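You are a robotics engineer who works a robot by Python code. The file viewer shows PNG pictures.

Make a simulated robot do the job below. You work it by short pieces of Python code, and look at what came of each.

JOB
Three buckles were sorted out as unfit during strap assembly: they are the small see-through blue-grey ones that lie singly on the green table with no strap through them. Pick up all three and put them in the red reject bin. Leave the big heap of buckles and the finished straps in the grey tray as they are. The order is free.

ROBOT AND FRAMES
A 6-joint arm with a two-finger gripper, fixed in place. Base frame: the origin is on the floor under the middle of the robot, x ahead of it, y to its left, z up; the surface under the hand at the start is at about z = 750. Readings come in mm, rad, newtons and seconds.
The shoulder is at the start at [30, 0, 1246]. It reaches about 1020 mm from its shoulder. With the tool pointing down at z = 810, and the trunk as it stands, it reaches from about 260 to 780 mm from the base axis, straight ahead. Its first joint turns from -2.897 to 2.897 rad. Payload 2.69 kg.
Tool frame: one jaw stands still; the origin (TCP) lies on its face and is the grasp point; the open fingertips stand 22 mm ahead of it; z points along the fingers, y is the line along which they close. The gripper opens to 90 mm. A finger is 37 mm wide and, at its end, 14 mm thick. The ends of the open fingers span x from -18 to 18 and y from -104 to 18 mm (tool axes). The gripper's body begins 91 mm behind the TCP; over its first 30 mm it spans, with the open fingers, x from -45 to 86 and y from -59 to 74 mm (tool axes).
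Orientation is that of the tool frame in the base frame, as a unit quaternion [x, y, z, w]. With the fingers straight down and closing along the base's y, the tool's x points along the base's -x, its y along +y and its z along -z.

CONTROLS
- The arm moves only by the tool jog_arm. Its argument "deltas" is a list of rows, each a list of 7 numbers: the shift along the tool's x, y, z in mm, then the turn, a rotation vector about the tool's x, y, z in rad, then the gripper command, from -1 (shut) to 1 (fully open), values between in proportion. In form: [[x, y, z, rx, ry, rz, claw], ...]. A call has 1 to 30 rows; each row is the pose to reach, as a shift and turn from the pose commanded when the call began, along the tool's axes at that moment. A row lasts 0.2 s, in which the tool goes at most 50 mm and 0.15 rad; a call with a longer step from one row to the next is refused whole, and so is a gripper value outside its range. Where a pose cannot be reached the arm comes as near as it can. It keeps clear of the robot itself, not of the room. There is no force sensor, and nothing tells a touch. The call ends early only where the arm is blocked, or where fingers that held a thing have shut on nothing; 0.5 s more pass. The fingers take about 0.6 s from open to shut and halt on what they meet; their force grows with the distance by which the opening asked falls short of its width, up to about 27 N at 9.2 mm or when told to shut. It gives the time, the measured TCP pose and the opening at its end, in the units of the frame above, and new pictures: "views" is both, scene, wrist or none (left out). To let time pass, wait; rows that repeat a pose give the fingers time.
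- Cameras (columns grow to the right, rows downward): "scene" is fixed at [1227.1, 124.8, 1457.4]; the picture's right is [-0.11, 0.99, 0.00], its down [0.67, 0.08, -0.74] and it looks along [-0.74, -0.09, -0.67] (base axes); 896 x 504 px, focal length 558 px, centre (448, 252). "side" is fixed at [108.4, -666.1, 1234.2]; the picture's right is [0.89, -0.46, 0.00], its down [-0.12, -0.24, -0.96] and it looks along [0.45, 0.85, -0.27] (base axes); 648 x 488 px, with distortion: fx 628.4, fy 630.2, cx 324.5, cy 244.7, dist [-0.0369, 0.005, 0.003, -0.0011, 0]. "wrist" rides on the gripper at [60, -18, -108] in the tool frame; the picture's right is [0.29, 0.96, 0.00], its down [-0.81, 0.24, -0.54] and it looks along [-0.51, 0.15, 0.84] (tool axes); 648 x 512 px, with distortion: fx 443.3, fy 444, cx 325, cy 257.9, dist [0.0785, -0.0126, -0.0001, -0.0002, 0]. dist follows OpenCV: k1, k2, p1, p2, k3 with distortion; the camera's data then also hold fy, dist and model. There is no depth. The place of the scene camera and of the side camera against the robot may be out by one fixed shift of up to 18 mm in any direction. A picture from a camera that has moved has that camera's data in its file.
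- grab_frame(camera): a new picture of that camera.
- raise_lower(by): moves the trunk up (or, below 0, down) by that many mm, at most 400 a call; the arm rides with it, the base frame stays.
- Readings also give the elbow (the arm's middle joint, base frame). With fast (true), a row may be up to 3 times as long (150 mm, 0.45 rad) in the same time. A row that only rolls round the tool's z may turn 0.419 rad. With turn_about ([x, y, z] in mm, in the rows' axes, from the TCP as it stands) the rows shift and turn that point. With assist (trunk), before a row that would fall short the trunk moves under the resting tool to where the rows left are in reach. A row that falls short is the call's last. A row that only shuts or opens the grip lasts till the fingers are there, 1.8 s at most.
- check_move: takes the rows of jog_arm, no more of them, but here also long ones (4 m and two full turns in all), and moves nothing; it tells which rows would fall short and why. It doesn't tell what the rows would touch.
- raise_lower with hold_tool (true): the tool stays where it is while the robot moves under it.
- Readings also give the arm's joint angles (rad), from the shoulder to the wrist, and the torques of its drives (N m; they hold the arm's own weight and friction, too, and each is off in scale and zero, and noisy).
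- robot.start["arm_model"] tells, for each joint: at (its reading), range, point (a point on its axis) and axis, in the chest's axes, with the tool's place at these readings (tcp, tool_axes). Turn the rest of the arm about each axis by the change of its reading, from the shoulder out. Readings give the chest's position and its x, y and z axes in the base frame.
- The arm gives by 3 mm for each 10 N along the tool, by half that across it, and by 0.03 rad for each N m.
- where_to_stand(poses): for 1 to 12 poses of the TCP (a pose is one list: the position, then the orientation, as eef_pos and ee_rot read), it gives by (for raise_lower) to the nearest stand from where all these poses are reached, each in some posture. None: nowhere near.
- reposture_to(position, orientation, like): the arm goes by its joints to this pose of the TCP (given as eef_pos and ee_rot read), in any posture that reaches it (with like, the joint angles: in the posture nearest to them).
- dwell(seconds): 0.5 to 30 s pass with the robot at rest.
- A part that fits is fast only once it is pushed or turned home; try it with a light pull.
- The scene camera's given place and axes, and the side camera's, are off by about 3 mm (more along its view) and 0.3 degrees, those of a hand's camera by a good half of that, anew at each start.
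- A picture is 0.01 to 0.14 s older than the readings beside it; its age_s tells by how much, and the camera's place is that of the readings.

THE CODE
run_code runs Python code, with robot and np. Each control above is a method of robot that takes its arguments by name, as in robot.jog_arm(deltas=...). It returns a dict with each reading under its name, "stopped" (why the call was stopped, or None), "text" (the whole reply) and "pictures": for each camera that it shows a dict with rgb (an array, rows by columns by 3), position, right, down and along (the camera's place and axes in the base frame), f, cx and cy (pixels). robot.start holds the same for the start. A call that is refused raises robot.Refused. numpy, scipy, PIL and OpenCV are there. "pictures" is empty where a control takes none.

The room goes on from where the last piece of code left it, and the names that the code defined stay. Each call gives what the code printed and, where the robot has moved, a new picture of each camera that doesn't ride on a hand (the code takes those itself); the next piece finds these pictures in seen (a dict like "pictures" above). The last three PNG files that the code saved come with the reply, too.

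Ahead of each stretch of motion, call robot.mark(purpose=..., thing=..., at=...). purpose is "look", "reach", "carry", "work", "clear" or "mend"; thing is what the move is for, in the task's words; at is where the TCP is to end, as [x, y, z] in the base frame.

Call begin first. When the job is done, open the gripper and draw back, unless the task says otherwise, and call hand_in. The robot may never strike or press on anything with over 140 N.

Request:
begin()

```text
The code runs in /workdir/runs/start0.
time_s: 0.0
eef_pos: [544.4, 116.9, 1168.7]
ee_rot: [0.0, 1.0, 0.0, -0.001]
finger_gap: 90.2
joint angles: [-0.223, 0.415, 0.0, 1.798, 0.0, 0.929, 0.225]
joint torques: [-0.06, -28.31, 1.13, -13.77, -0.07, 0.21, -0.3]
elbow: [223.8, 42.8, 1600.5]
trunk travel left (down, up): [-314.0, 226.0]
chest position: [4.7, 1.7, 1245.1]
chest axes: [[1.0, 0.0, -0.0029], [0.0, 1.0, -0.0005], [0.0029, 0.0005, 1.0]]
at 0 s; pictures: scene, side
```

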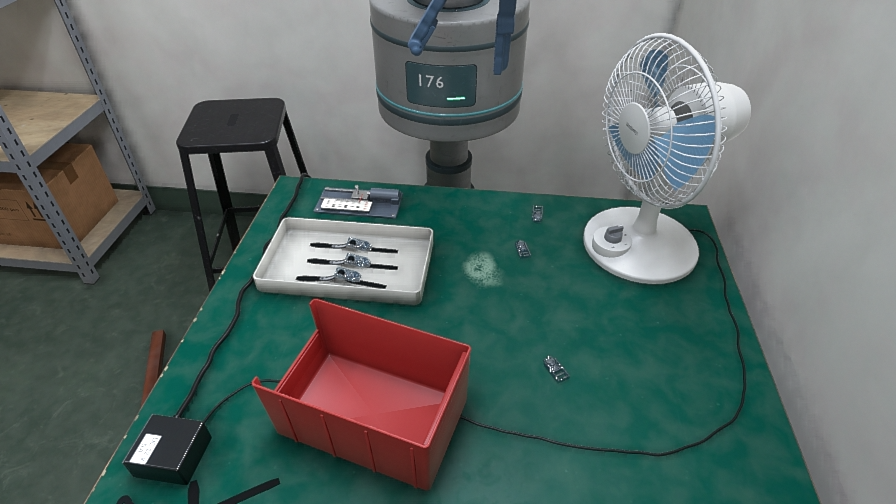

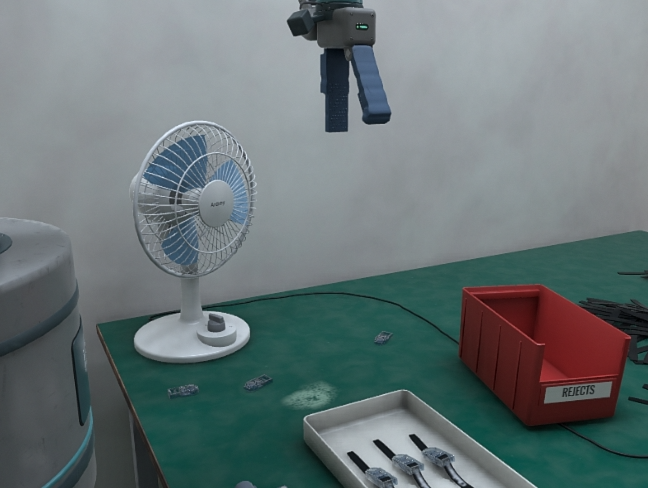

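```python
from PIL import Image
import cv2, json
print(robot.start.keys())
print(robot.start['arm_model'])
print(robot.start['text'])
P={}
for c in ['scene','side','wrist']:
    r=robot.grab_frame(camera=c)
    P[c]=r['pictures'][c]
    print(c,{k:v for k,v in P[c].items() if k!='rgb'})
def crop(p,x0,y0,x1,y1,s):
    return Image.fromarray(p['rgb']).crop((x0,y0,x1,y1)).resize(((x1-x0)*s,(y1-y0)*s),Image.BICUBIC)
Image.fromarray(P['wrist']['rgb']).save('w.png')
im=Image.new('RGB',(1440,960))
for i,(u,v) in enumerate([(537,213),(523,249),(556,369)]):
    im.paste(crop(P['scene'],u-20,v-20,u+20,v+20,12),(i*480,0))
for i,(u,v) in enumerate([(183,390),(258,383),(383,338)]):
    im.paste(crop(P['side'],u-20,v-20,u+20,v+20,12),(i*480,480))
im.save('c.png')
```

```text
dict_keys(['stopped', 'text', 'time_s', 'eef_pos', 'ee_rot', 'finger_gap', 'joint angles', 'joint torques', 'elbow', 'trunk travel left (down, up)', 'chest position', 'chest axes', 'pictures', 'arm_model'])
{'at': [-0.22427, 0.41469, 0.0, 1.79699, -0.0007, 0.92817, 0.22462], 'range': [[-2.86234, 2.86234], [-1.46608, 2.05949], [0.0, 0.0], [0.03491, 2.56563], [-2.86234, 2.86234], [-2.00713, 2.00713], [-3.00197, 3.00197]], 'point': [[26.9, -0.6, -172.4], [26.4, -0.7, 0.8], [73.9, 10.2, 112.3], [220.0, 43.5, 356.6], [336.8, 70.1, 317.0], [536.2, 115.6, 165.4], [536.6, 115.6, 95.4]], 'axis': [[0.0029, 0.0005, -1.0], [-0.2223, 0.975, -0.0001], [0.0, 0.0, 0.0], [-0.2223, 0.975, -0.0001], [0.7833, 0.1785, -0.5955], [-0.2227, 0.9749, -0.0006], [0.0047, 0.0004, -1.0]], 'slides': [False, False, False, False, False, False, False], 'tcp': [537.3, 115.7, -72.6], 'tool_axes': [[-1.0, 0.0, -0.0047], [0.0, 1.0, 0.0004], [0.0047, 0.0004, -1.0]]}
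time_s: 0.0
eef_pos: [544.4, 116.9, 1168.7]
ee_rot: [0.0, 1.0, 0.0, -0.001]
finger_gap: 90.2
joint angles: [-0.223, 0.415, 0.0, 1.798, 0.0, 0.929, 0.225]
joint torques: [-0.06, -28.31, 1.13, -13.77, -0.07, 0.21, -0.3]
elbow: [223.8, 42.8, 1600.5]
trunk travel left (down, up): [-314.0, 226.0]
chest position: [4.7, 1.7, 1245.1]
chest axes: [[1.0, 0.0, -0.0029], [0.0, 1.0, -0.0005], [0.0029, 0.0005, 1.0]]
scene {'position': array([1227.1,  124.8, 1457.4]), 'right': array([-0.1146,  0.9934,  0.    ]), 'down': array([ 0.6661,  0.0768, -0.7419]), 'along': array([-0.737 , -0.085 , -0.6705]), 'f': 557.5, 'cx': 448.0, 'cy': 252.0, 'age_s': 0.024}
side {'position': array([ 108.4, -666.1, 1234.2]), 'right': array([ 0.8864, -0.4629,  0.    ]), 'down': array([-0.1232, -0.2359, -0.9639]), 'along': array([ 0.4462,  0.8544, -0.2662]), 'f': 628.4, 'cx': 324.5, 'cy': 244.7, 'fy': 630.2, 'dist': array([-0.0369,  0.005 ,  0.003 , -0.0011,  0.    ]), 'model': 'radial', 'age_s': 0.036}
wrist {'position': array([ 484.5,   98.5, 1277.6]), 'right': array([-2.877e-01,  9.577e-01, -5.000e-04]), 'down': array([0.8093, 0.2435, 0.5346]), 'along': array([ 0.5121,  0.1534, -0.8451]), 'f': 443.3, 'cx': 325.0, 'cy': 257.9, 'fy': 444.0, 'dist': array([ 0.0785, -0.0126, -0.0001, -0.0002,  0.    ]), 'model': 'radial', 'age_s': 0.02}
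at 0 s; pictures: w.png, c.png
```

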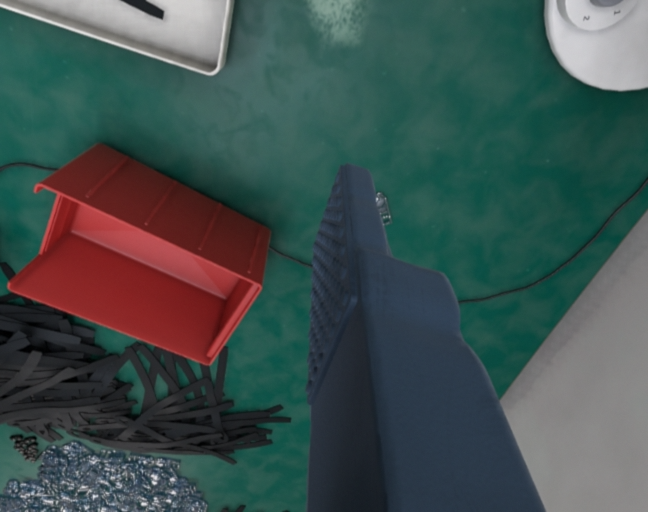

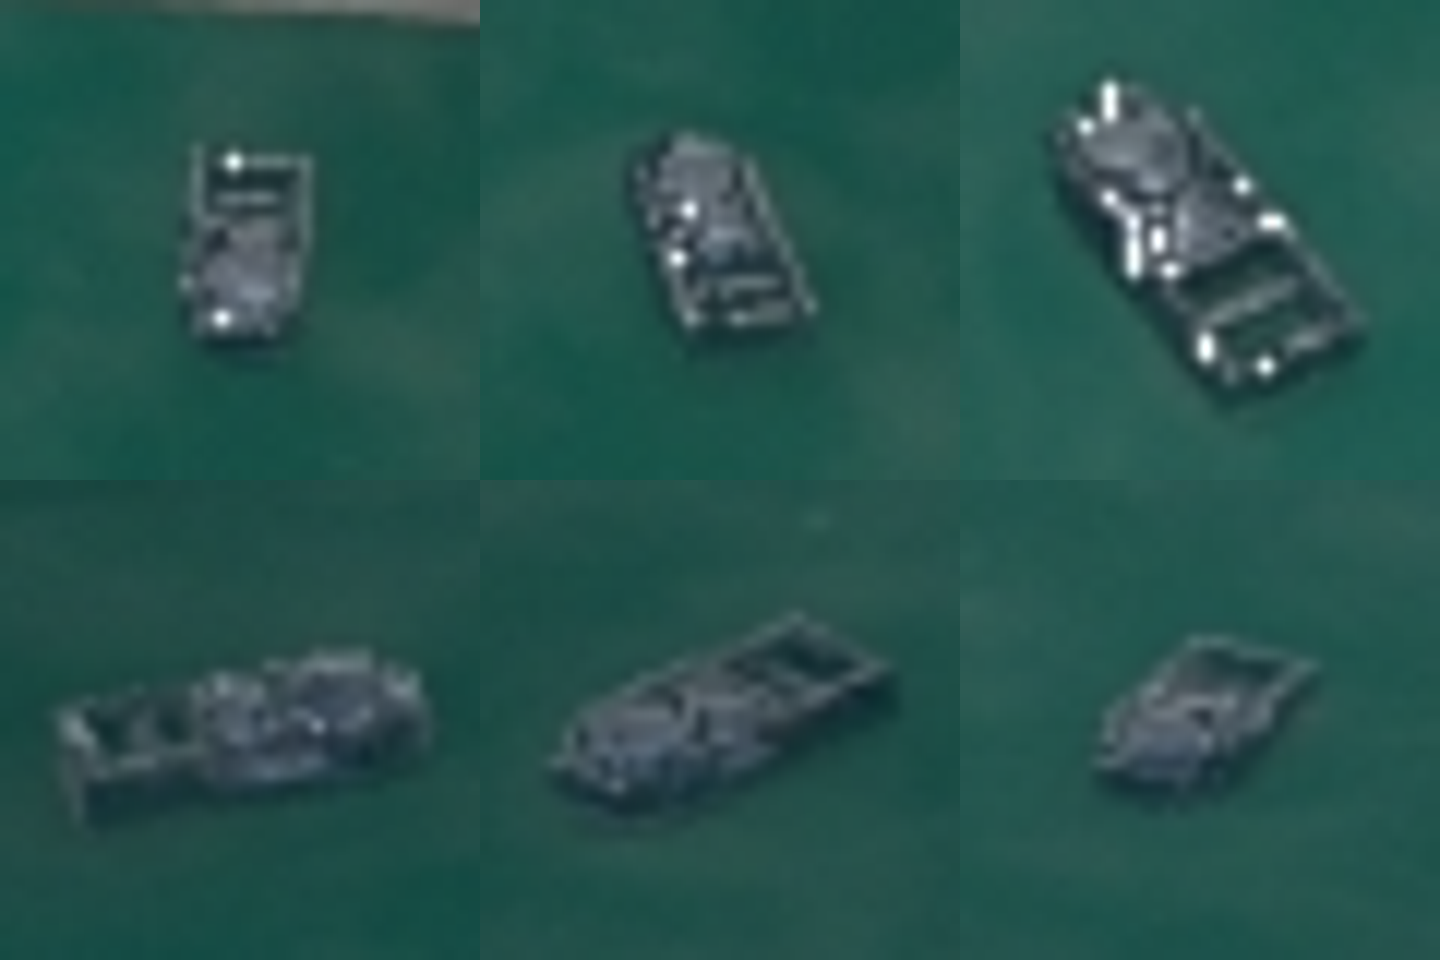

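```python
from scipy.spatial.transform import Rotation as R, Slerp
def ray(p,u,v):
    K=np.array([[p['f'],0,p['cx']],[0,p.get('fy',p['f']),p['cy']],[0,0,1.]])
    d=p.get('dist',np.zeros(5))
    x,y=cv2.undistortPoints(np.array([[[u,v]]],float),K,np.array(d,float))[0,0]
    r=x*p['right']+y*p['down']+p['along']
    return np.array(p['position'],float),r/np.linalg.norm(r)
def onz(p,u,v,z):
    o,d=ray(p,u,v); return o+d*(z-o[2])/d[2]
def tri(*obs):
    A=np.zeros((3,3));b=np.zeros(3);rs=[]
    for p,u,v in obs:
        o,d=ray(p,u,v);M=np.eye(3)-np.outer(d,d);A+=M;b+=M@o;rs.append((o,M))
    X=np.linalg.solve(A,b)
    return X.round(1),[round(np.linalg.norm(M@(X-o)),1) for o,M in rs]
def proj(p,X):
    X=np.atleast_2d(X).astype(float)-p['position']
    c=np.stack([X@p['right'],X@p['down'],X@p['along']],1)
    K=np.array([[p['f'],0,p['cx']],[0,p.get('fy',p['f']),p['cy']],[0,0,1.]])
    return cv2.projectPoints(c,np.zeros(3),np.zeros(3),K,np.array(p.get('dist',np.zeros(5)),float))[0][:,0]
S,D,W=P['scene'],P['side'],P['wrist']
def cs(i,x,y):
    u,v=[(537,213),(523,249),(556,369)][i]; return u-20+(x-480*i)/12-.5, v-20+y/12-.5
def cd(i,x,y):
    u,v=[(183,390),(258,383),(383,338)][i]; return u-20+(x-480*i)/12-.5, v-20+(y-480)/12-.5
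pts={0:[((200,150),(60,712)),((310,160),(85,780)),((235,325),(415,690))],
     1:[((690,322),(890,665)),((812,305),(800,620)),((685,140),(575,770))],
     2:[((1230,378),(1315,665)),((1362,322),(1200,640)),((1090,105),(1135,755))]}
for i in pts:
    for a,b in pts[i]:
        print(i,tri((S,*cs(i,*a)),(D,*cd(i,*b))),onz(S,*cs(i,*a),757).round(1),onz(D,*cd(i,*b),757).round(1))
crop(D,280,0,410,140,6).save('a.png')
crop(S,390,0,540,90,6).save('b.png')
crop(S,240,280,490,504,4).save('c.png')
print(proj(D,[[544.4,116.9,1168.7],[544.4,116.9,1146.7]]),proj(S,[[544.4,116.9,1168.7],[544.4,116.9,1146.7]]))
```

```text
0 (array([297.7, 197.2, 768.4]), [np.float64(7.3), np.float64(7.3)]) [293.2 194.2 757. ] [300.7 232.1 757. ]
0 (array([298.1, 212. , 758.7]), [np.float64(1.3), np.float64(1.3)]) [293.8 213.  757. ] [299.1 212.8 757. ]
0 (array([341.8, 201.7, 761.6]), [np.float64(3.5), np.float64(3.5)]) [340.8 200.1 757. ] [343.5 216.5 757. ]
1 (array([454.5, 171.9, 764. ]), [np.float64(3.5), np.float64(3.5)]) [451.1 170.2 757. ] [459.4 190.5 757. ]
1 (array([448.8, 190.2, 763.9]), [np.float64(3.1), np.float64(3.1)]) [445. 189. 757.] [453.6 208.2 757. ]
1 (array([409. , 170. , 761.2]), [np.float64(2.9), np.float64(2.9)]) [407.9 168.6 757. ] [411.4 182.5 757. ]
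2 (array([723.3, 233.5, 763.6]), [np.float64(3.5), np.float64(3.5)]) [721.8 232.  757. ] [732.2 251.8 757. ]
2 (array([712.8, 250.1, 763.4]), [np.float64(3.5), np.float64(3.5)]) [711.4 248.7 757. ] [721.5 268.6 757. ]
2 (array([681.5, 217.8, 762.7]), [np.float64(4.5), np.float64(4.5)]) [681.5 215.3 757. ] [688.7 235.9 757. ]
[[341.55855418 119.72678282]
 [341.46066258 135.50857816]] [[504.26968041  59.21046014]
 [503.10414083  75.98124338]]
at 0 s; pictures: a.png, b.png, c.png
```

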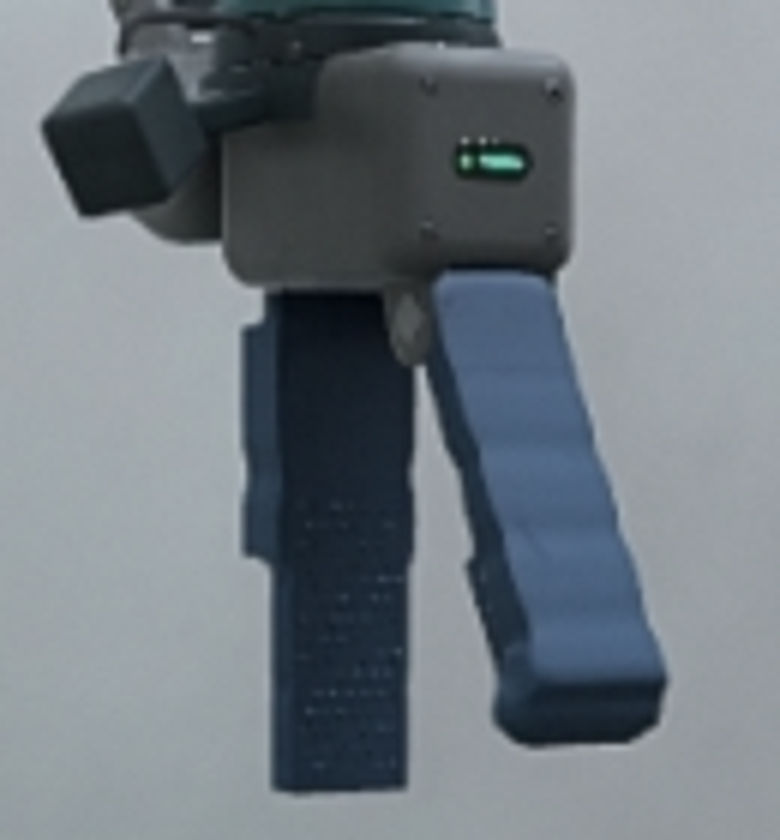

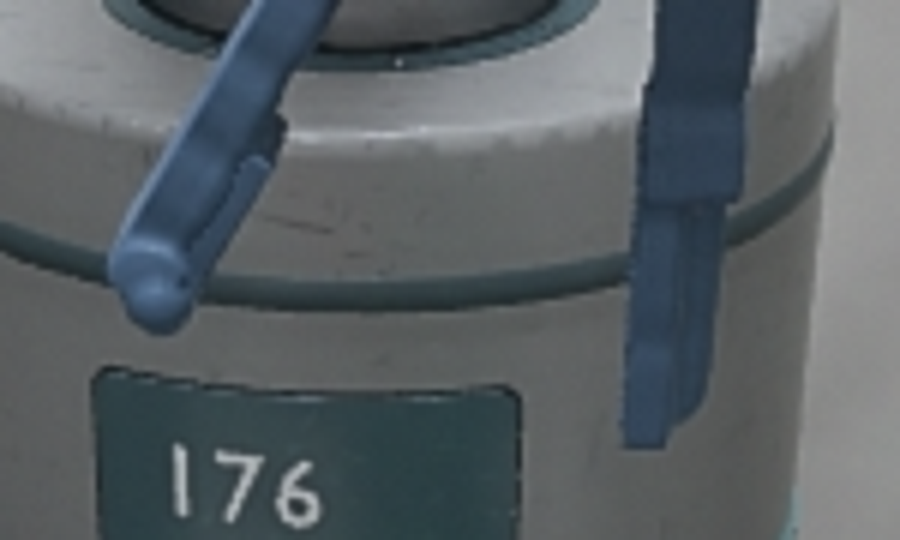

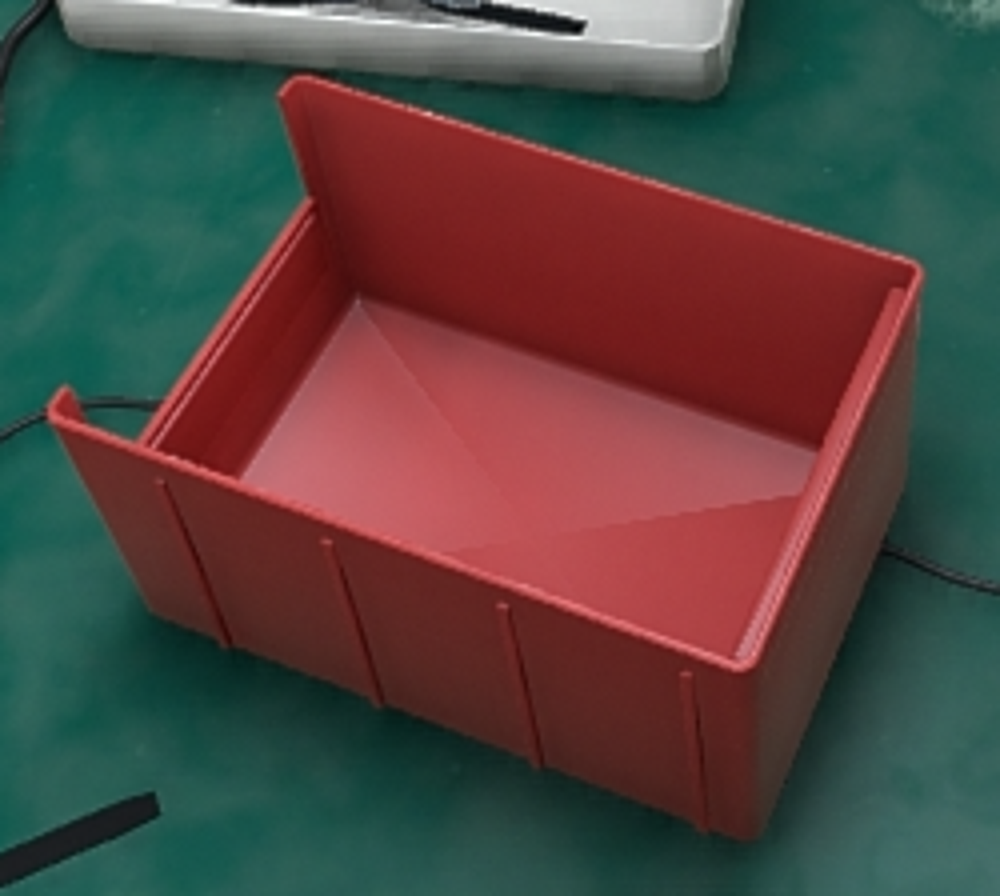

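```python
crop(D,440,270,648,440,5).save('a.png')
crop(W,0,120,290,380,4).save('b.png')
crop(S,570,20,770,300,4).save('c.png')
print(proj(D,[[544.4-18,116.9,1146.7],[544.4+18,116.9,1146.7]]),proj(S,[[544.4-18,116.9,1146.7],[544.4+18,116.9,1146.7]]))
print(tri((S,493.3,74),(D,347.5,131.2)))
print(proj(W,[[544.4-18,116.9,1146.7],[544.4+18,116.9,1146.7],[544.4,116.9,1168.7]]))
```

```text
[[330.23351084 136.08620352]
 [352.48344017 134.94511659]] [[503.68174309  69.98568475]
 [502.5046107   82.20441507]]
(array([ 548.3,  104.9, 1152.1]), [np.float64(1.6), np.float64(1.6)])
[[343.58573553 153.46928071]
 [311.33935173 250.79270205]
 [326.56415579 239.29072379]]
at 0 s; pictures: a.png, b.png, c.png
```

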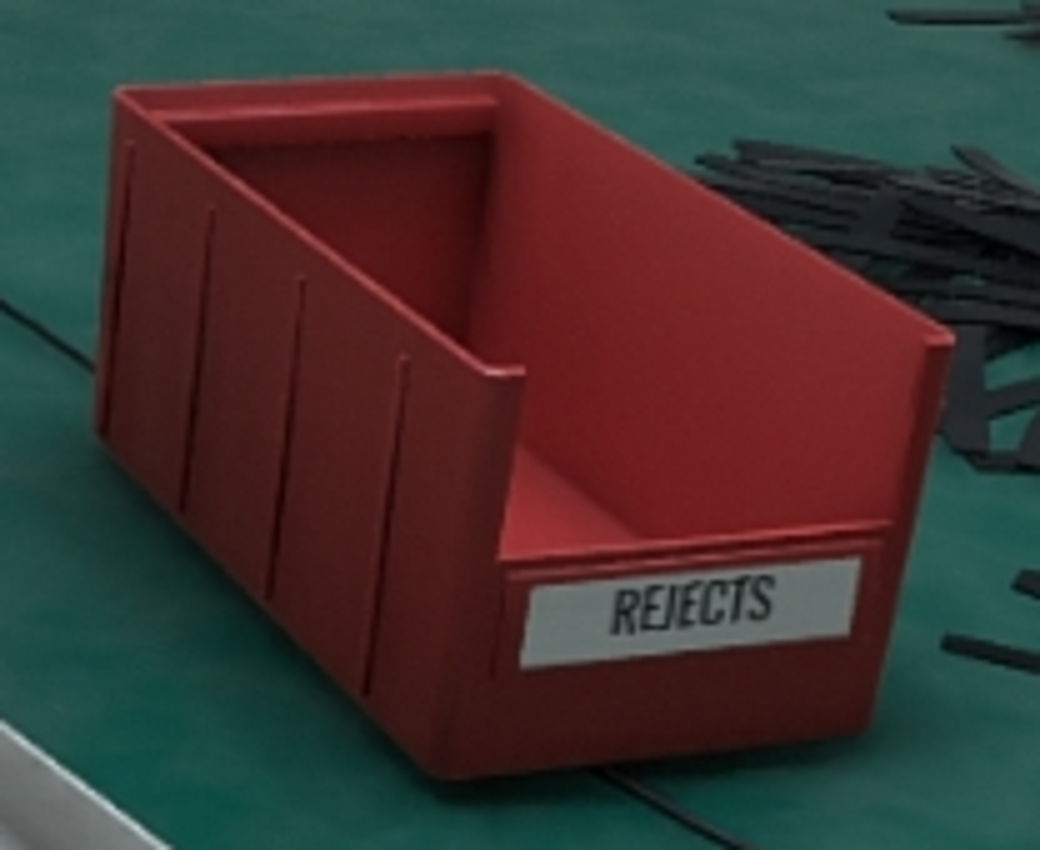

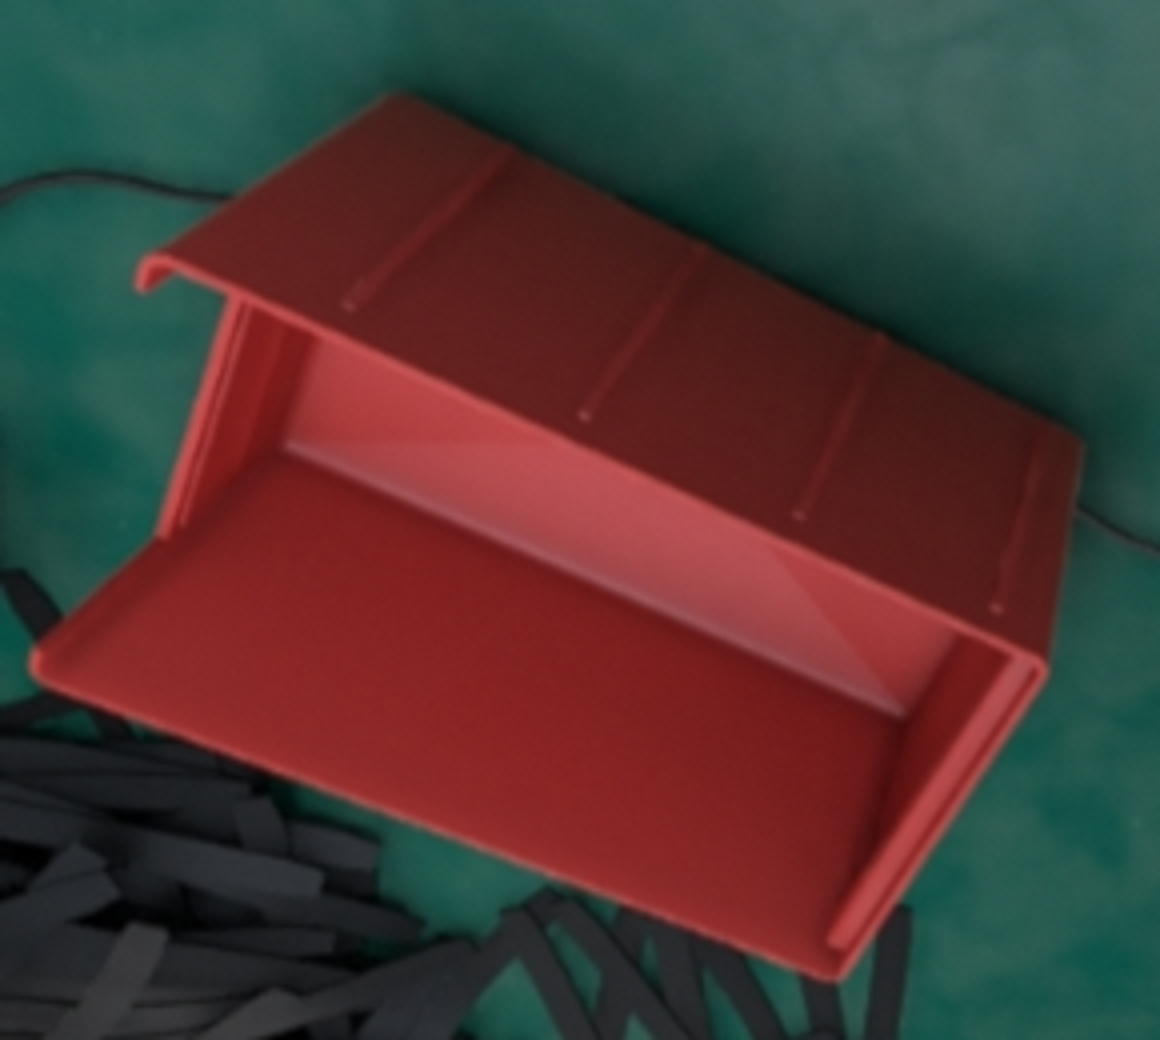

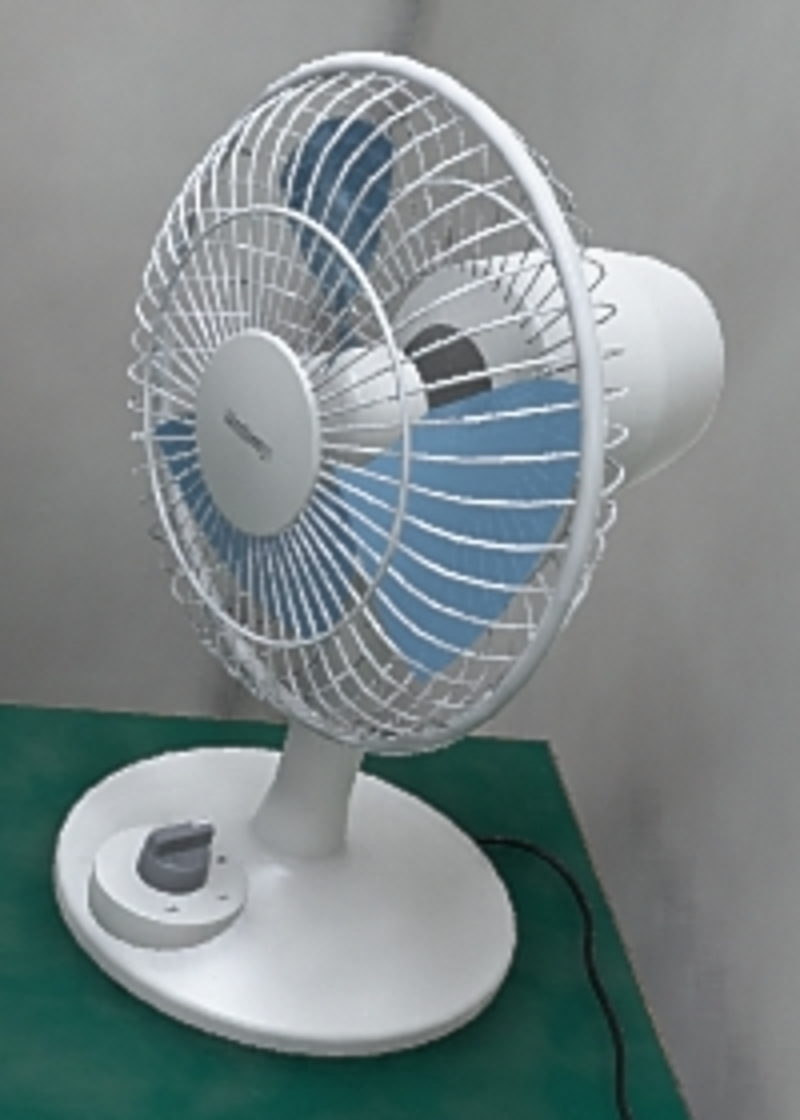

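```python
from scipy.optimize import least_squares
s=lambda x,y:(240+x/4-.5,280+y/4-.5)
d=lambda x,y:(440+x/5-.5,270+y/5-.5)
w=lambda x,y:(x/4-.5,120+y/4-.5)
obs=[{'S':s(918,264),'D':d(118,90),'W':w(1043,664)},
     {'S':s(748,668),'D':d(505,72),'W':w(836,978)},
     {'S':s(297,78),'D':d(490,372),'W':w(150,258)},
     {'S':s(53,415),'D':d(950,336),'W':w(33,672)},
     {'D':d(403,355),'W':w(349,305)},{'D':d(302,277),'W':w(585,414)},{'D':d(211,207),'W':w(799,515)},{'D':d(131,142),'W':w(996,608)},
     {'D':d(447,780),'W':w(398,92)},{'D':d(95,432),'W':w(1082,440),'S':s(908,488)},
     ]
for i in (1,2):
    for a,b in pts[i][:2]: obs.append({'S':cs(i,*a),'D':cd(i,*b)})
known=[(np.array([562.4,116.9,1146.7]),{'S':(493.3,74),'D':(347.5,131.2)}),(np.array([526.4,116.9,1146.7]),{'D':(326.5,131.5)})]
def adj(p,t,rv):
    q=dict(p);Rm=R.from_rotvec(rv).as_matrix();q['position']=p['position']+t
    for k in('right','down','along'):q[k]=Rm@p[k]
    return q
def cams(x):
    return {'S':adj(S,x[0:3]+x[3:6],x[6:9]),'D':adj(D,x[0:3]+x[9:12],x[12:15]),'W':adj(W,x[15:18],x[18:21])}
def res(x,wk):
    C=cams(x);r=[x[0:3]/10,x[3:6]/2.5,x[6:9]/.004,x[9:12]/2.5,x[12:15]/.004,x[15:18]/1.5,x[18:21]/.003]
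    for i,o in enumerate(obs):
        for k,uv in o.items(): r.append((proj(C[k],x[21+3*i:24+3*i])[0]-uv)/.8)
    for X,o in known:
        for k,uv in o.items(): r.append((proj(C[k],X)[0]-uv)*wk)
    return np.concatenate(r)
C0={'S':S,'D':D,'W':W}
x0=np.r_[np.zeros(21),np.concatenate([tri(*[(C0[k],*uv) for k,uv in o.items()])[0] for o in obs])]
np.set_printoptions(suppress=True,precision=3,linewidth=150)
for wk in (0,.6):
    f=least_squares(res,x0,args=(wk,),x_scale='jac');x=f.x
    print(f.cost,x[:21]);print(x[21:].reshape(-1,3).round(1))
C=cams(x);S2,D2=C['S'],C['D']
for i in pts:
    for a,b in pts[i]:
        print(i,tri((S2,*cs(i,*a)),(D2,*cd(i,*b))),onz(S2,*cs(i,*a),757).round(1),onz(D2,*cd(i,*b),757).round(1))
print('fan hub',tri((S2,632,128),(D2,217,204)),'knob',tri((S2,614,230),(D2,216,317)),'top',tri((S2,662,34),(D2,197,122)))
print('table corner',tri((S2,707,205),(D2,97,324)))
for uv in [(583,238),(600,265),(650,283),(699,252),(630,207)]: print(onz(S2,*uv,760))
```

```text
5.71299479842291 [ 6.617  8.616 -4.828 -0.236  1.186 -0.588  0.002  0.001 -0.001  0.65  -0.647  0.286 -0.003 -0.    -0.001 -0.149 -0.194  0.109  0.001 -0.001 -0.001]
[[ 780.5  112.   880.8]
 [ 922.2   76.5  874.9]
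 [ 724.2 -110.3  880.7]
 [ 863.9 -146.5  875.4]
 [ 731.   -72.5  868.5]
 [ 745.7  -16.2  867.9]
 [ 760.3   40.1  867.7]
 [ 774.9   96.4  868.1]
 [ 725.5 -107.4  754.9]
 [ 780.8  111.   754.9]
 [ 462.3  182.7  758.1]
 [ 456.7  201.   757.9]
 [ 731.2  243.5  757.7]
 [ 720.7  260.1  757.6]]
6.58296789365246 [ 8.589  8.591 -5.432 -0.094  1.316 -0.602  0.002  0.001 -0.002  0.631 -0.779  0.262 -0.002  0.001 -0.001  0.468 -0.201 -0.03   0.001 -0.002 -0.001]
[[ 782.3  112.1  879.7]
 [ 924.2   76.5  873.9]
 [ 725.8 -110.6  879.7]
 [ 865.6 -146.8  874.5]
 [ 732.5  -72.8  867.5]
 [ 747.3  -16.4  866.9]
 [ 762.1   40.1  866.6]
 [ 776.8   96.5  866.9]
 [ 727.  -107.6  753.9]
 [ 782.6  111.1  753.7]
 [ 464.2  183.   757.1]
 [ 458.6  201.3  756.9]
 [ 733.1  243.6  756.5]
 [ 722.7  260.3  756.4]]
0 (array([307.1, 208.9, 761.2]), [np.float64(4.3), np.float64(4.3)]) [307.7 206.9 757. ] [307.9 224.7 757. ]
0 (array([307.5, 223.7, 751.6]), [np.float64(4.4), np.float64(4.4)]) [308.4 225.6 757. ] [306.3 205.8 757. ]
0 (array([351.4, 213.2, 754.5]), [np.float64(0.4), np.float64(0.4)]) [355.1 212.7 757. ] [350.1 209.3 757. ]
1 (array([464.2, 182.9, 757. ]), [np.float64(0.4), np.float64(0.4)]) [464.7 182.7 757. ] [464.1 183.5 757. ]
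1 (array([458.5, 201.3, 756.8]), [np.float64(0.1), np.float64(0.1)]) [458.6 201.4 757. ] [458.4 200.9 757. ]
1 (array([418.6, 181.3, 754.1]), [np.float64(0.2), np.float64(0.2)]) [421.7 181.2 757. ] [416.8 175.9 757. ]
2 (array([733.1, 243.6, 756.5]), [np.float64(0.2), np.float64(0.2)]) [733.6 243.4 757. ] [732.5 243.  757. ]
2 (array([722.6, 260.3, 756.4]), [np.float64(0.2), np.float64(0.2)]) [723.3 260.  757. ] [721.9 259.5 757. ]
2 (array([691.3, 228. , 755.6]), [np.float64(1.3), np.float64(1.3)]) [693.6 227.  757. ] [689.7 227.5 757. ]
fan hub (array([ 434.9,  333. , 1013.7]), [np.float64(0.3), np.float64(0.3)]) knob (array([429.7, 348.1, 806.5]), [np.float64(1.6), np.float64(1.6)]) top (array([ 411.6,  347.6, 1149.7]), [np.float64(1.8), np.float64(1.8)])
table corner (array([253.3, 567.6, 747.3]), [np.float64(0.2), np.float64(0.2)])
[405.022 300.966 760.   ]
[477.437 326.525 760.   ]
[513.916 409.234 760.   ]
[420.733 512.085 760.   ]
[295.771 402.477 760.   ]
at 0 s; pictures: none, as the robot has not moved
```

```python
R0=R.from_quat([0,1,0,0])
def ori(yaw,pitch=0,roll=0):
    # pitch>0: fingers point away from the robot; roll>0: fingers point to the left
    return R.from_euler('z',yaw,degrees=True)*R.from_euler('y',-pitch,degrees=True)*R.from_euler('x',roll,degrees=True)*R0
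cur={'p':np.array(robot.start['eef_pos'],float),'R':R.from_quat(robot.start['ee_rot']),'g':1.0}
def plan(wps,vmax=42,wmax=.12,blend=40):
    # wps: (pos,rot,claw); corners rounded, eased in and out
    ps=np.array([cur['p']]+[np.array(w_[0],float) for w_ in wps]);Rs=R.concatenate([cur['R']]+[w_[1] for w_ in wps]);gs=[cur['g']]+[w_[2] for w_ in wps]
    L=[max(np.linalg.norm(ps[i+1]-ps[i]),(Rs[i].inv()*Rs[i+1]).magnitude()/wmax*vmax,1e-3) for i in range(len(wps))]
    T=np.r_[0,np.cumsum(L)];sl=Slerp(T,Rs)
    lin=lambda t:np.array([np.interp(t,T,ps[:,k]) for k in range(3)])
    def pos(t):
        for i in range(1,len(T)-1):
            b=min(blend,L[i-1]/2,L[i]/2)
            if abs(t-T[i])<b:
                u=(t-T[i]+b)/(2*b);return (1-u)**2*lin(T[i]-b)+2*u*(1-u)*ps[i]+u*u*lin(T[i]+b)
        return lin(t)
    n=2
    while True:
        v=np.array([min(1,(i+1)/3,(n-i)/3.5) for i in range(n)])
        if v.sum()*vmax>=T[-1]:break
        n+=1
    ts=np.minimum(np.cumsum(v)/v.sum()*T[-1],T[-1])
    rows=[[*cur['R'].inv().apply(pos(t)-cur['p']),*(cur['R'].inv()*sl(t)).as_rotvec(),float(np.interp(t,T,gs))] for t in ts]
    return [[float(a) for a in r] for r in rows]
def go(wps,views='wrist',**k):
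    r=robot.jog_arm(deltas=plan(wps,**k),views=views)
    cur.update(p=np.array(wps[-1][0],float),R=wps[-1][1],g=wps[-1][2])
    print(r['text']);print('stopped',r['stopped'],'err',np.array(r['eef_pos'])-cur['p'],(R.from_quat(r['ee_rot'])*cur['R'].inv()).as_rotvec())
    return r
def tcp_for(c,yaw,off,z):
    a=np.radians(yaw);return np.array([c[0]-off*np.sin(a),c[1]+off*np.cos(a),z])
def one(p,Rr): return [float(a) for a in [*cur['R'].inv().apply(np.array(p)-cur['p']),*(cur['R'].inv()*Rr).as_rotvec(),0]]
pC=tcp_for((709,239.5),32.5,15,840)
print(robot.check_move(deltas=[one(pC,ori(32.5)),one(pC-[0,0,69],ori(32.5))])['text'])
for pit in (4,6,8,10):
    print(pit,robot.check_move(deltas=[one([798,-25,940],ori(-14,pit)),one([800,-25,803],ori(-14,pit))])['text'])
```

```text
every row is in reach
4 every row is in reach
6 every row is in reach
8 every row is in reach
10 every row is in reach
at 0 s; pictures: scene, side
```

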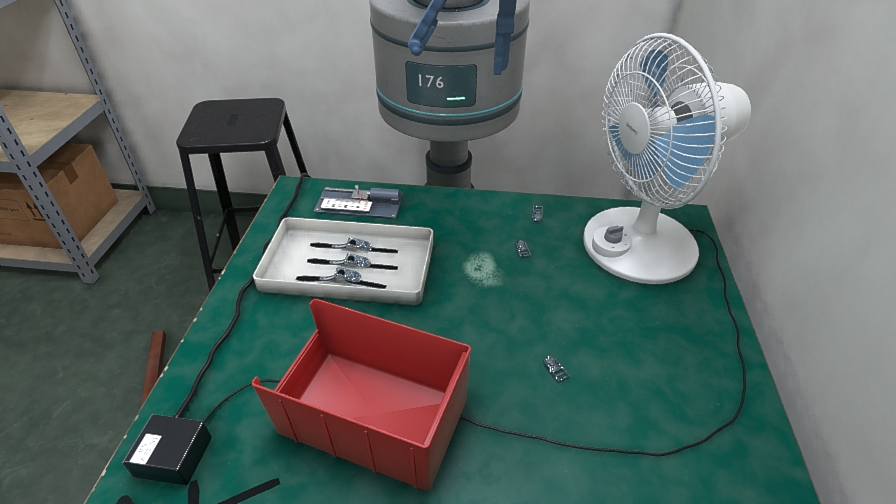

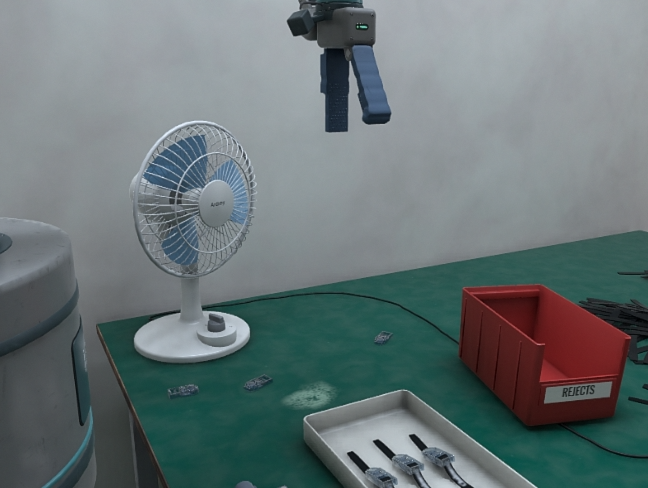

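```python
pC=tcp_for((709,239.5),32.5,15,825)
robot.mark(purpose='reach',thing='far single buckle',at=pC.tolist())
r=go([(pC+[0,0,70],ori(32.5),-.1),(pC,ori(32.5),-.1)],views='both')
W1=r['pictures']['wrist'];S1=robot.grab_frame(camera='scene')['pictures']['scene'];D1=robot.grab_frame(camera='side')['pictures']['side']
crop(W1,0,0,648,512,2).save('a.png')
crop(S1,500,270,630,400,7).save('b.png')
crop(D1,330,230,450,360,7).save('c.png')
```

```text
time_s: 3.8
eef_pos: [700.1, 252.0, 826.4]
ee_rot: [-0.279, 0.96, -0.002, -0.001]
finger_gap: 40.0
joint angles: [-0.36, 1.372, 0.0, 0.925, -0.003, 0.843, -0.204]
joint torques: [-0.45, -45.46, 1.22, -11.95, -0.16, 0.22, -0.29]
elbow: [410.2, 145.4, 1287.9]
joints allow a turn about the tool's z of: [3.142, -2.793]
trunk travel left (down, up): [-314.0, 226.0]
chest position: [5.7, 1.7, 1245.9]
chest axes: [[1.0, 0.0, -0.0042], [0.0, 1.0, -0.0014], [0.0042, 0.0014, 1.0]]
stopped None err [-0.841 -0.151  1.4  ] [-0.004  0.001 -0.002]
at 4 s; pictures: scene, side, a.png, b.png, c.png
```

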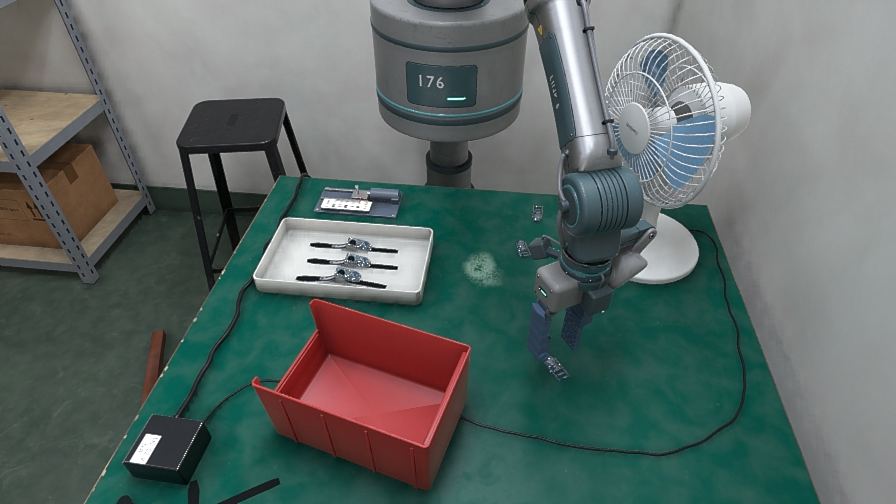

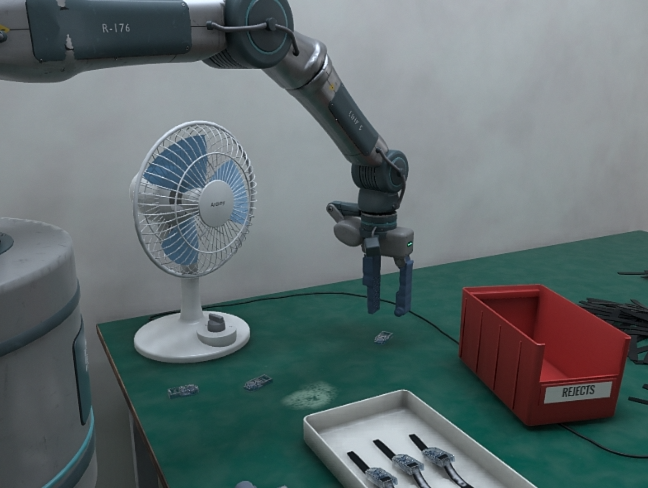

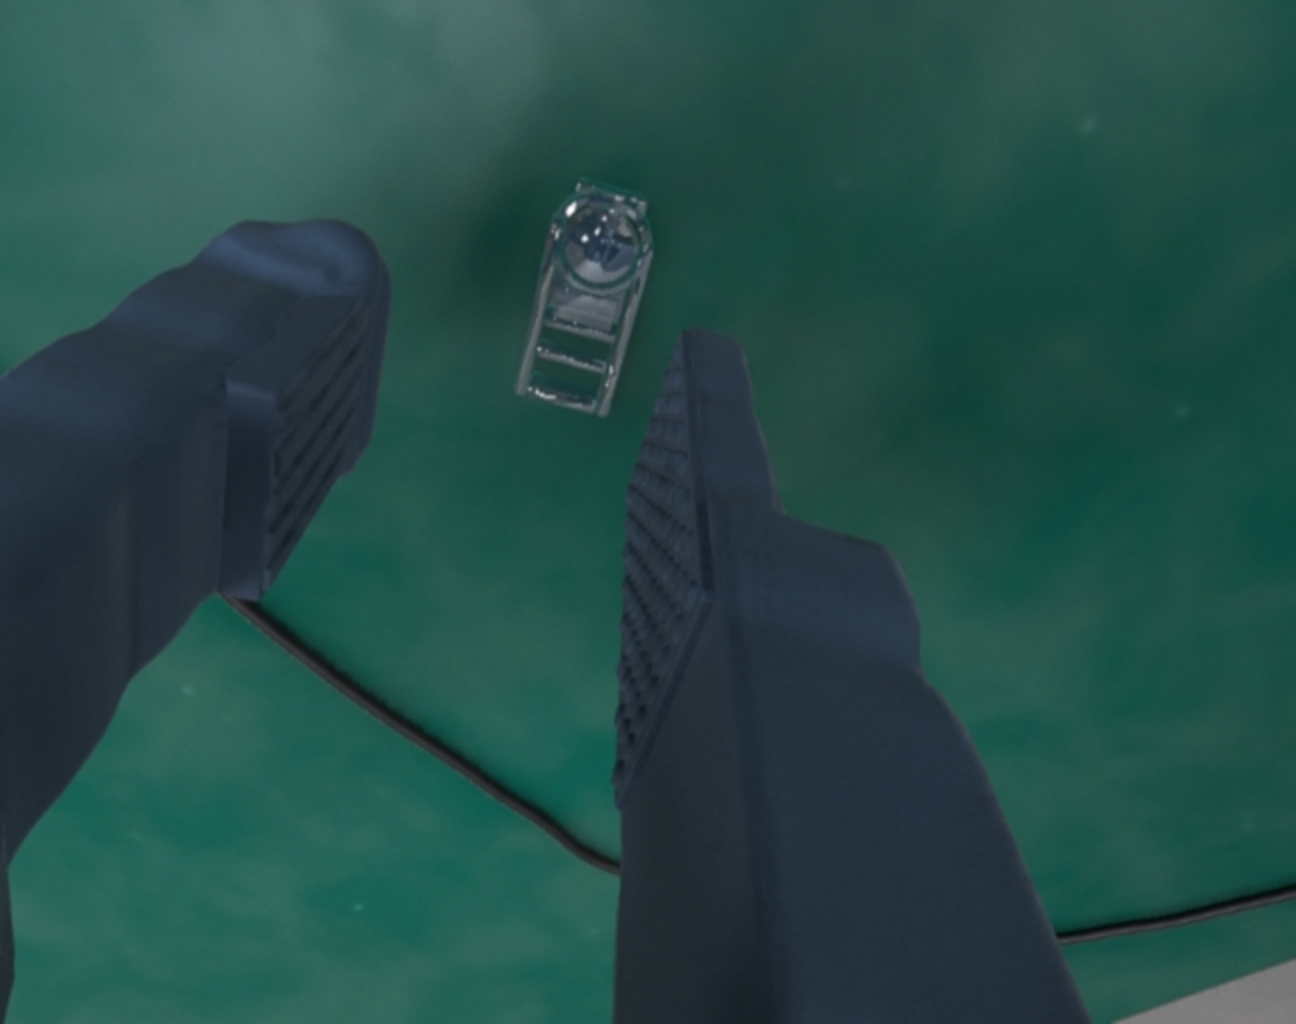

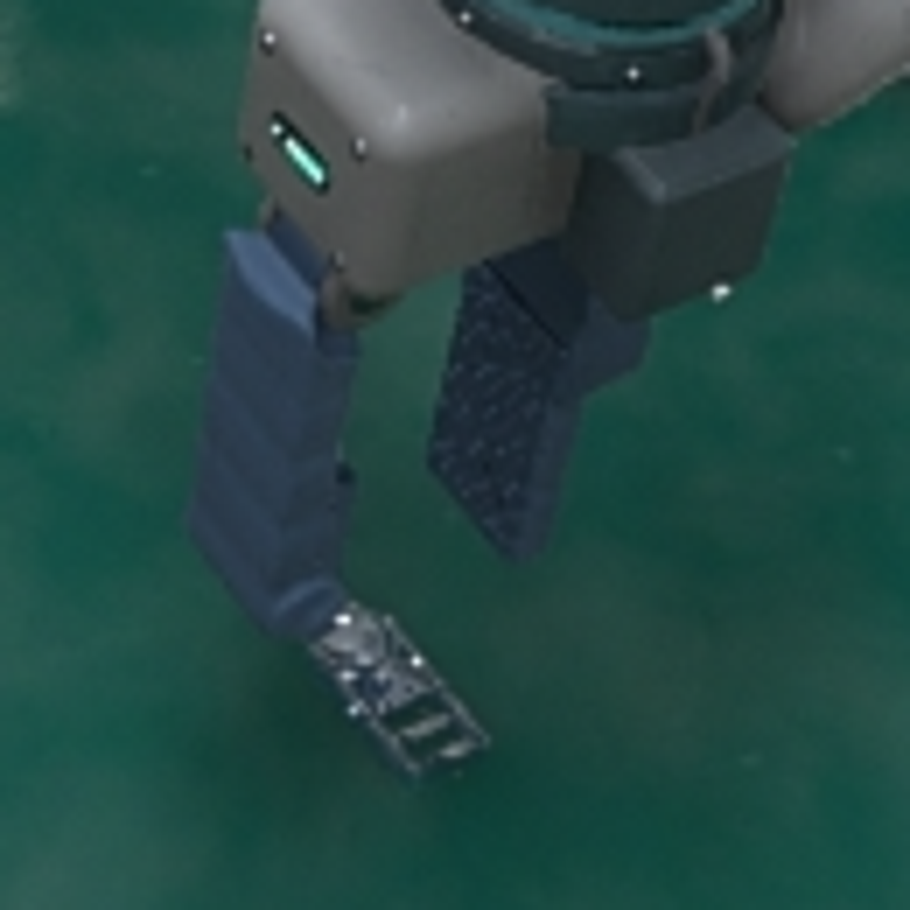

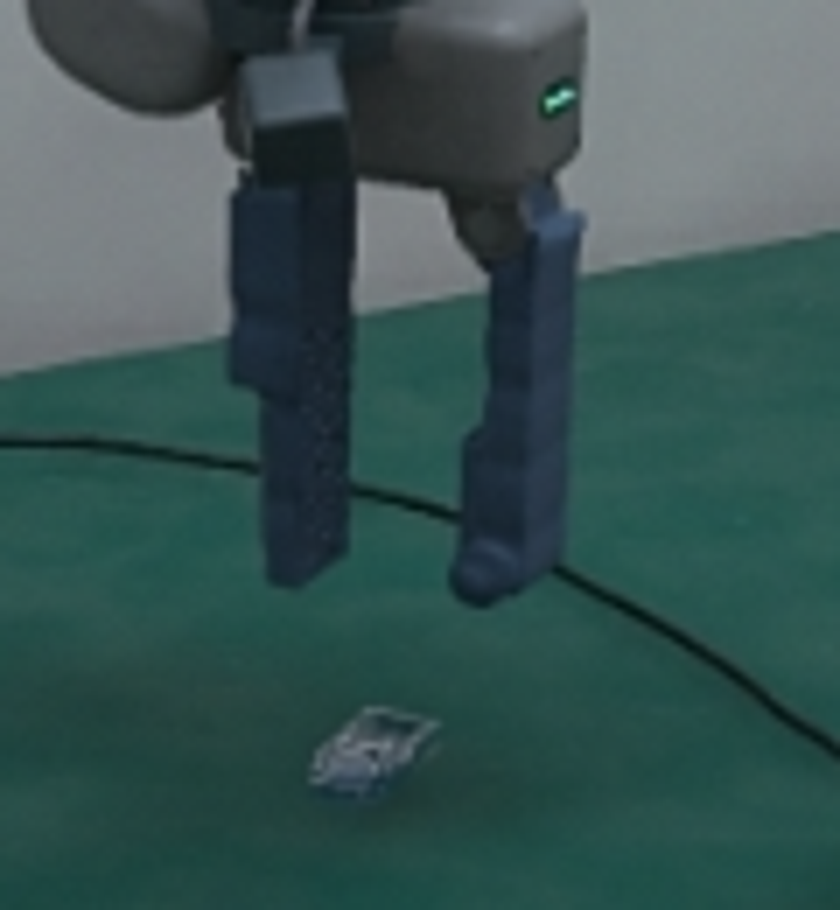

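```python
def avg(c,n=6):
    ps=[robot.grab_frame(camera=c)['pictures'][c] for _ in range(n)]
    q=dict(ps[0]);q['rgb']=np.mean([p['rgb'] for p in ps],0).astype(np.uint8);return q
def gam(im,g=.6): return Image.fromarray((255*(np.array(im)/255)**g).astype(np.uint8))
W1=avg('wrist');D1=avg('side');S1=avg('scene');r1=r
gam(crop(W1,240,75,380,215,7)).save('a.png')
gam(crop(W1,60,90,230,320,5),.5).save('b.png')
gam(crop(D1,360,280,420,350,15),.5).save('c.png')
Rm=R.from_quat(r['ee_rot']);pm=np.array(r['eef_pos'])
tool=lambda X:Rm.inv().apply(X-pm).round(1)
for uv,a,b in [((517/2-.5,392/2-.5),*pts[2][0]),((606/2-.5,415/2-.5),*pts[2][1])]:
    X=tri((W1,*uv),(S2,*cs(2,*a)),(D2,*cd(2,*b)));print(X,tool(X[0]))
sc=lambda x,y:(500+x/7-.5,270+y/7-.5)
dc=lambda x,y:(330+x/7-.5,230+y/7-.5)
for a,b in [((432,462),(298,588)),((515,560),(348,556))]:
    X=tri((S2,*sc(*a)),(D2,*dc(*b)));print('fixed tip',X,tool(X[0]))
```

```text
(array([733.7, 244.4, 756.8]), [np.float64(1.2), np.float64(1.0), np.float64(0.6)]) [-24.5 -24.2  69.6]
(array([723.1, 261.1, 756.6]), [np.float64(1.2), np.float64(1.0), np.float64(0.4)]) [-24.5  -4.4  69.7]
fixed tip (array([687.5, 243.3, 803.9]), [np.float64(0.1), np.float64(0.1)]) [15.2 -0.5 22.5]
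fixed tip (array([712.1, 259.1, 803.3]), [np.float64(0.9), np.float64(0.9)]) [-14.   -0.4  23.1]
at 4 s; pictures: a.png, b.png, c.png
```

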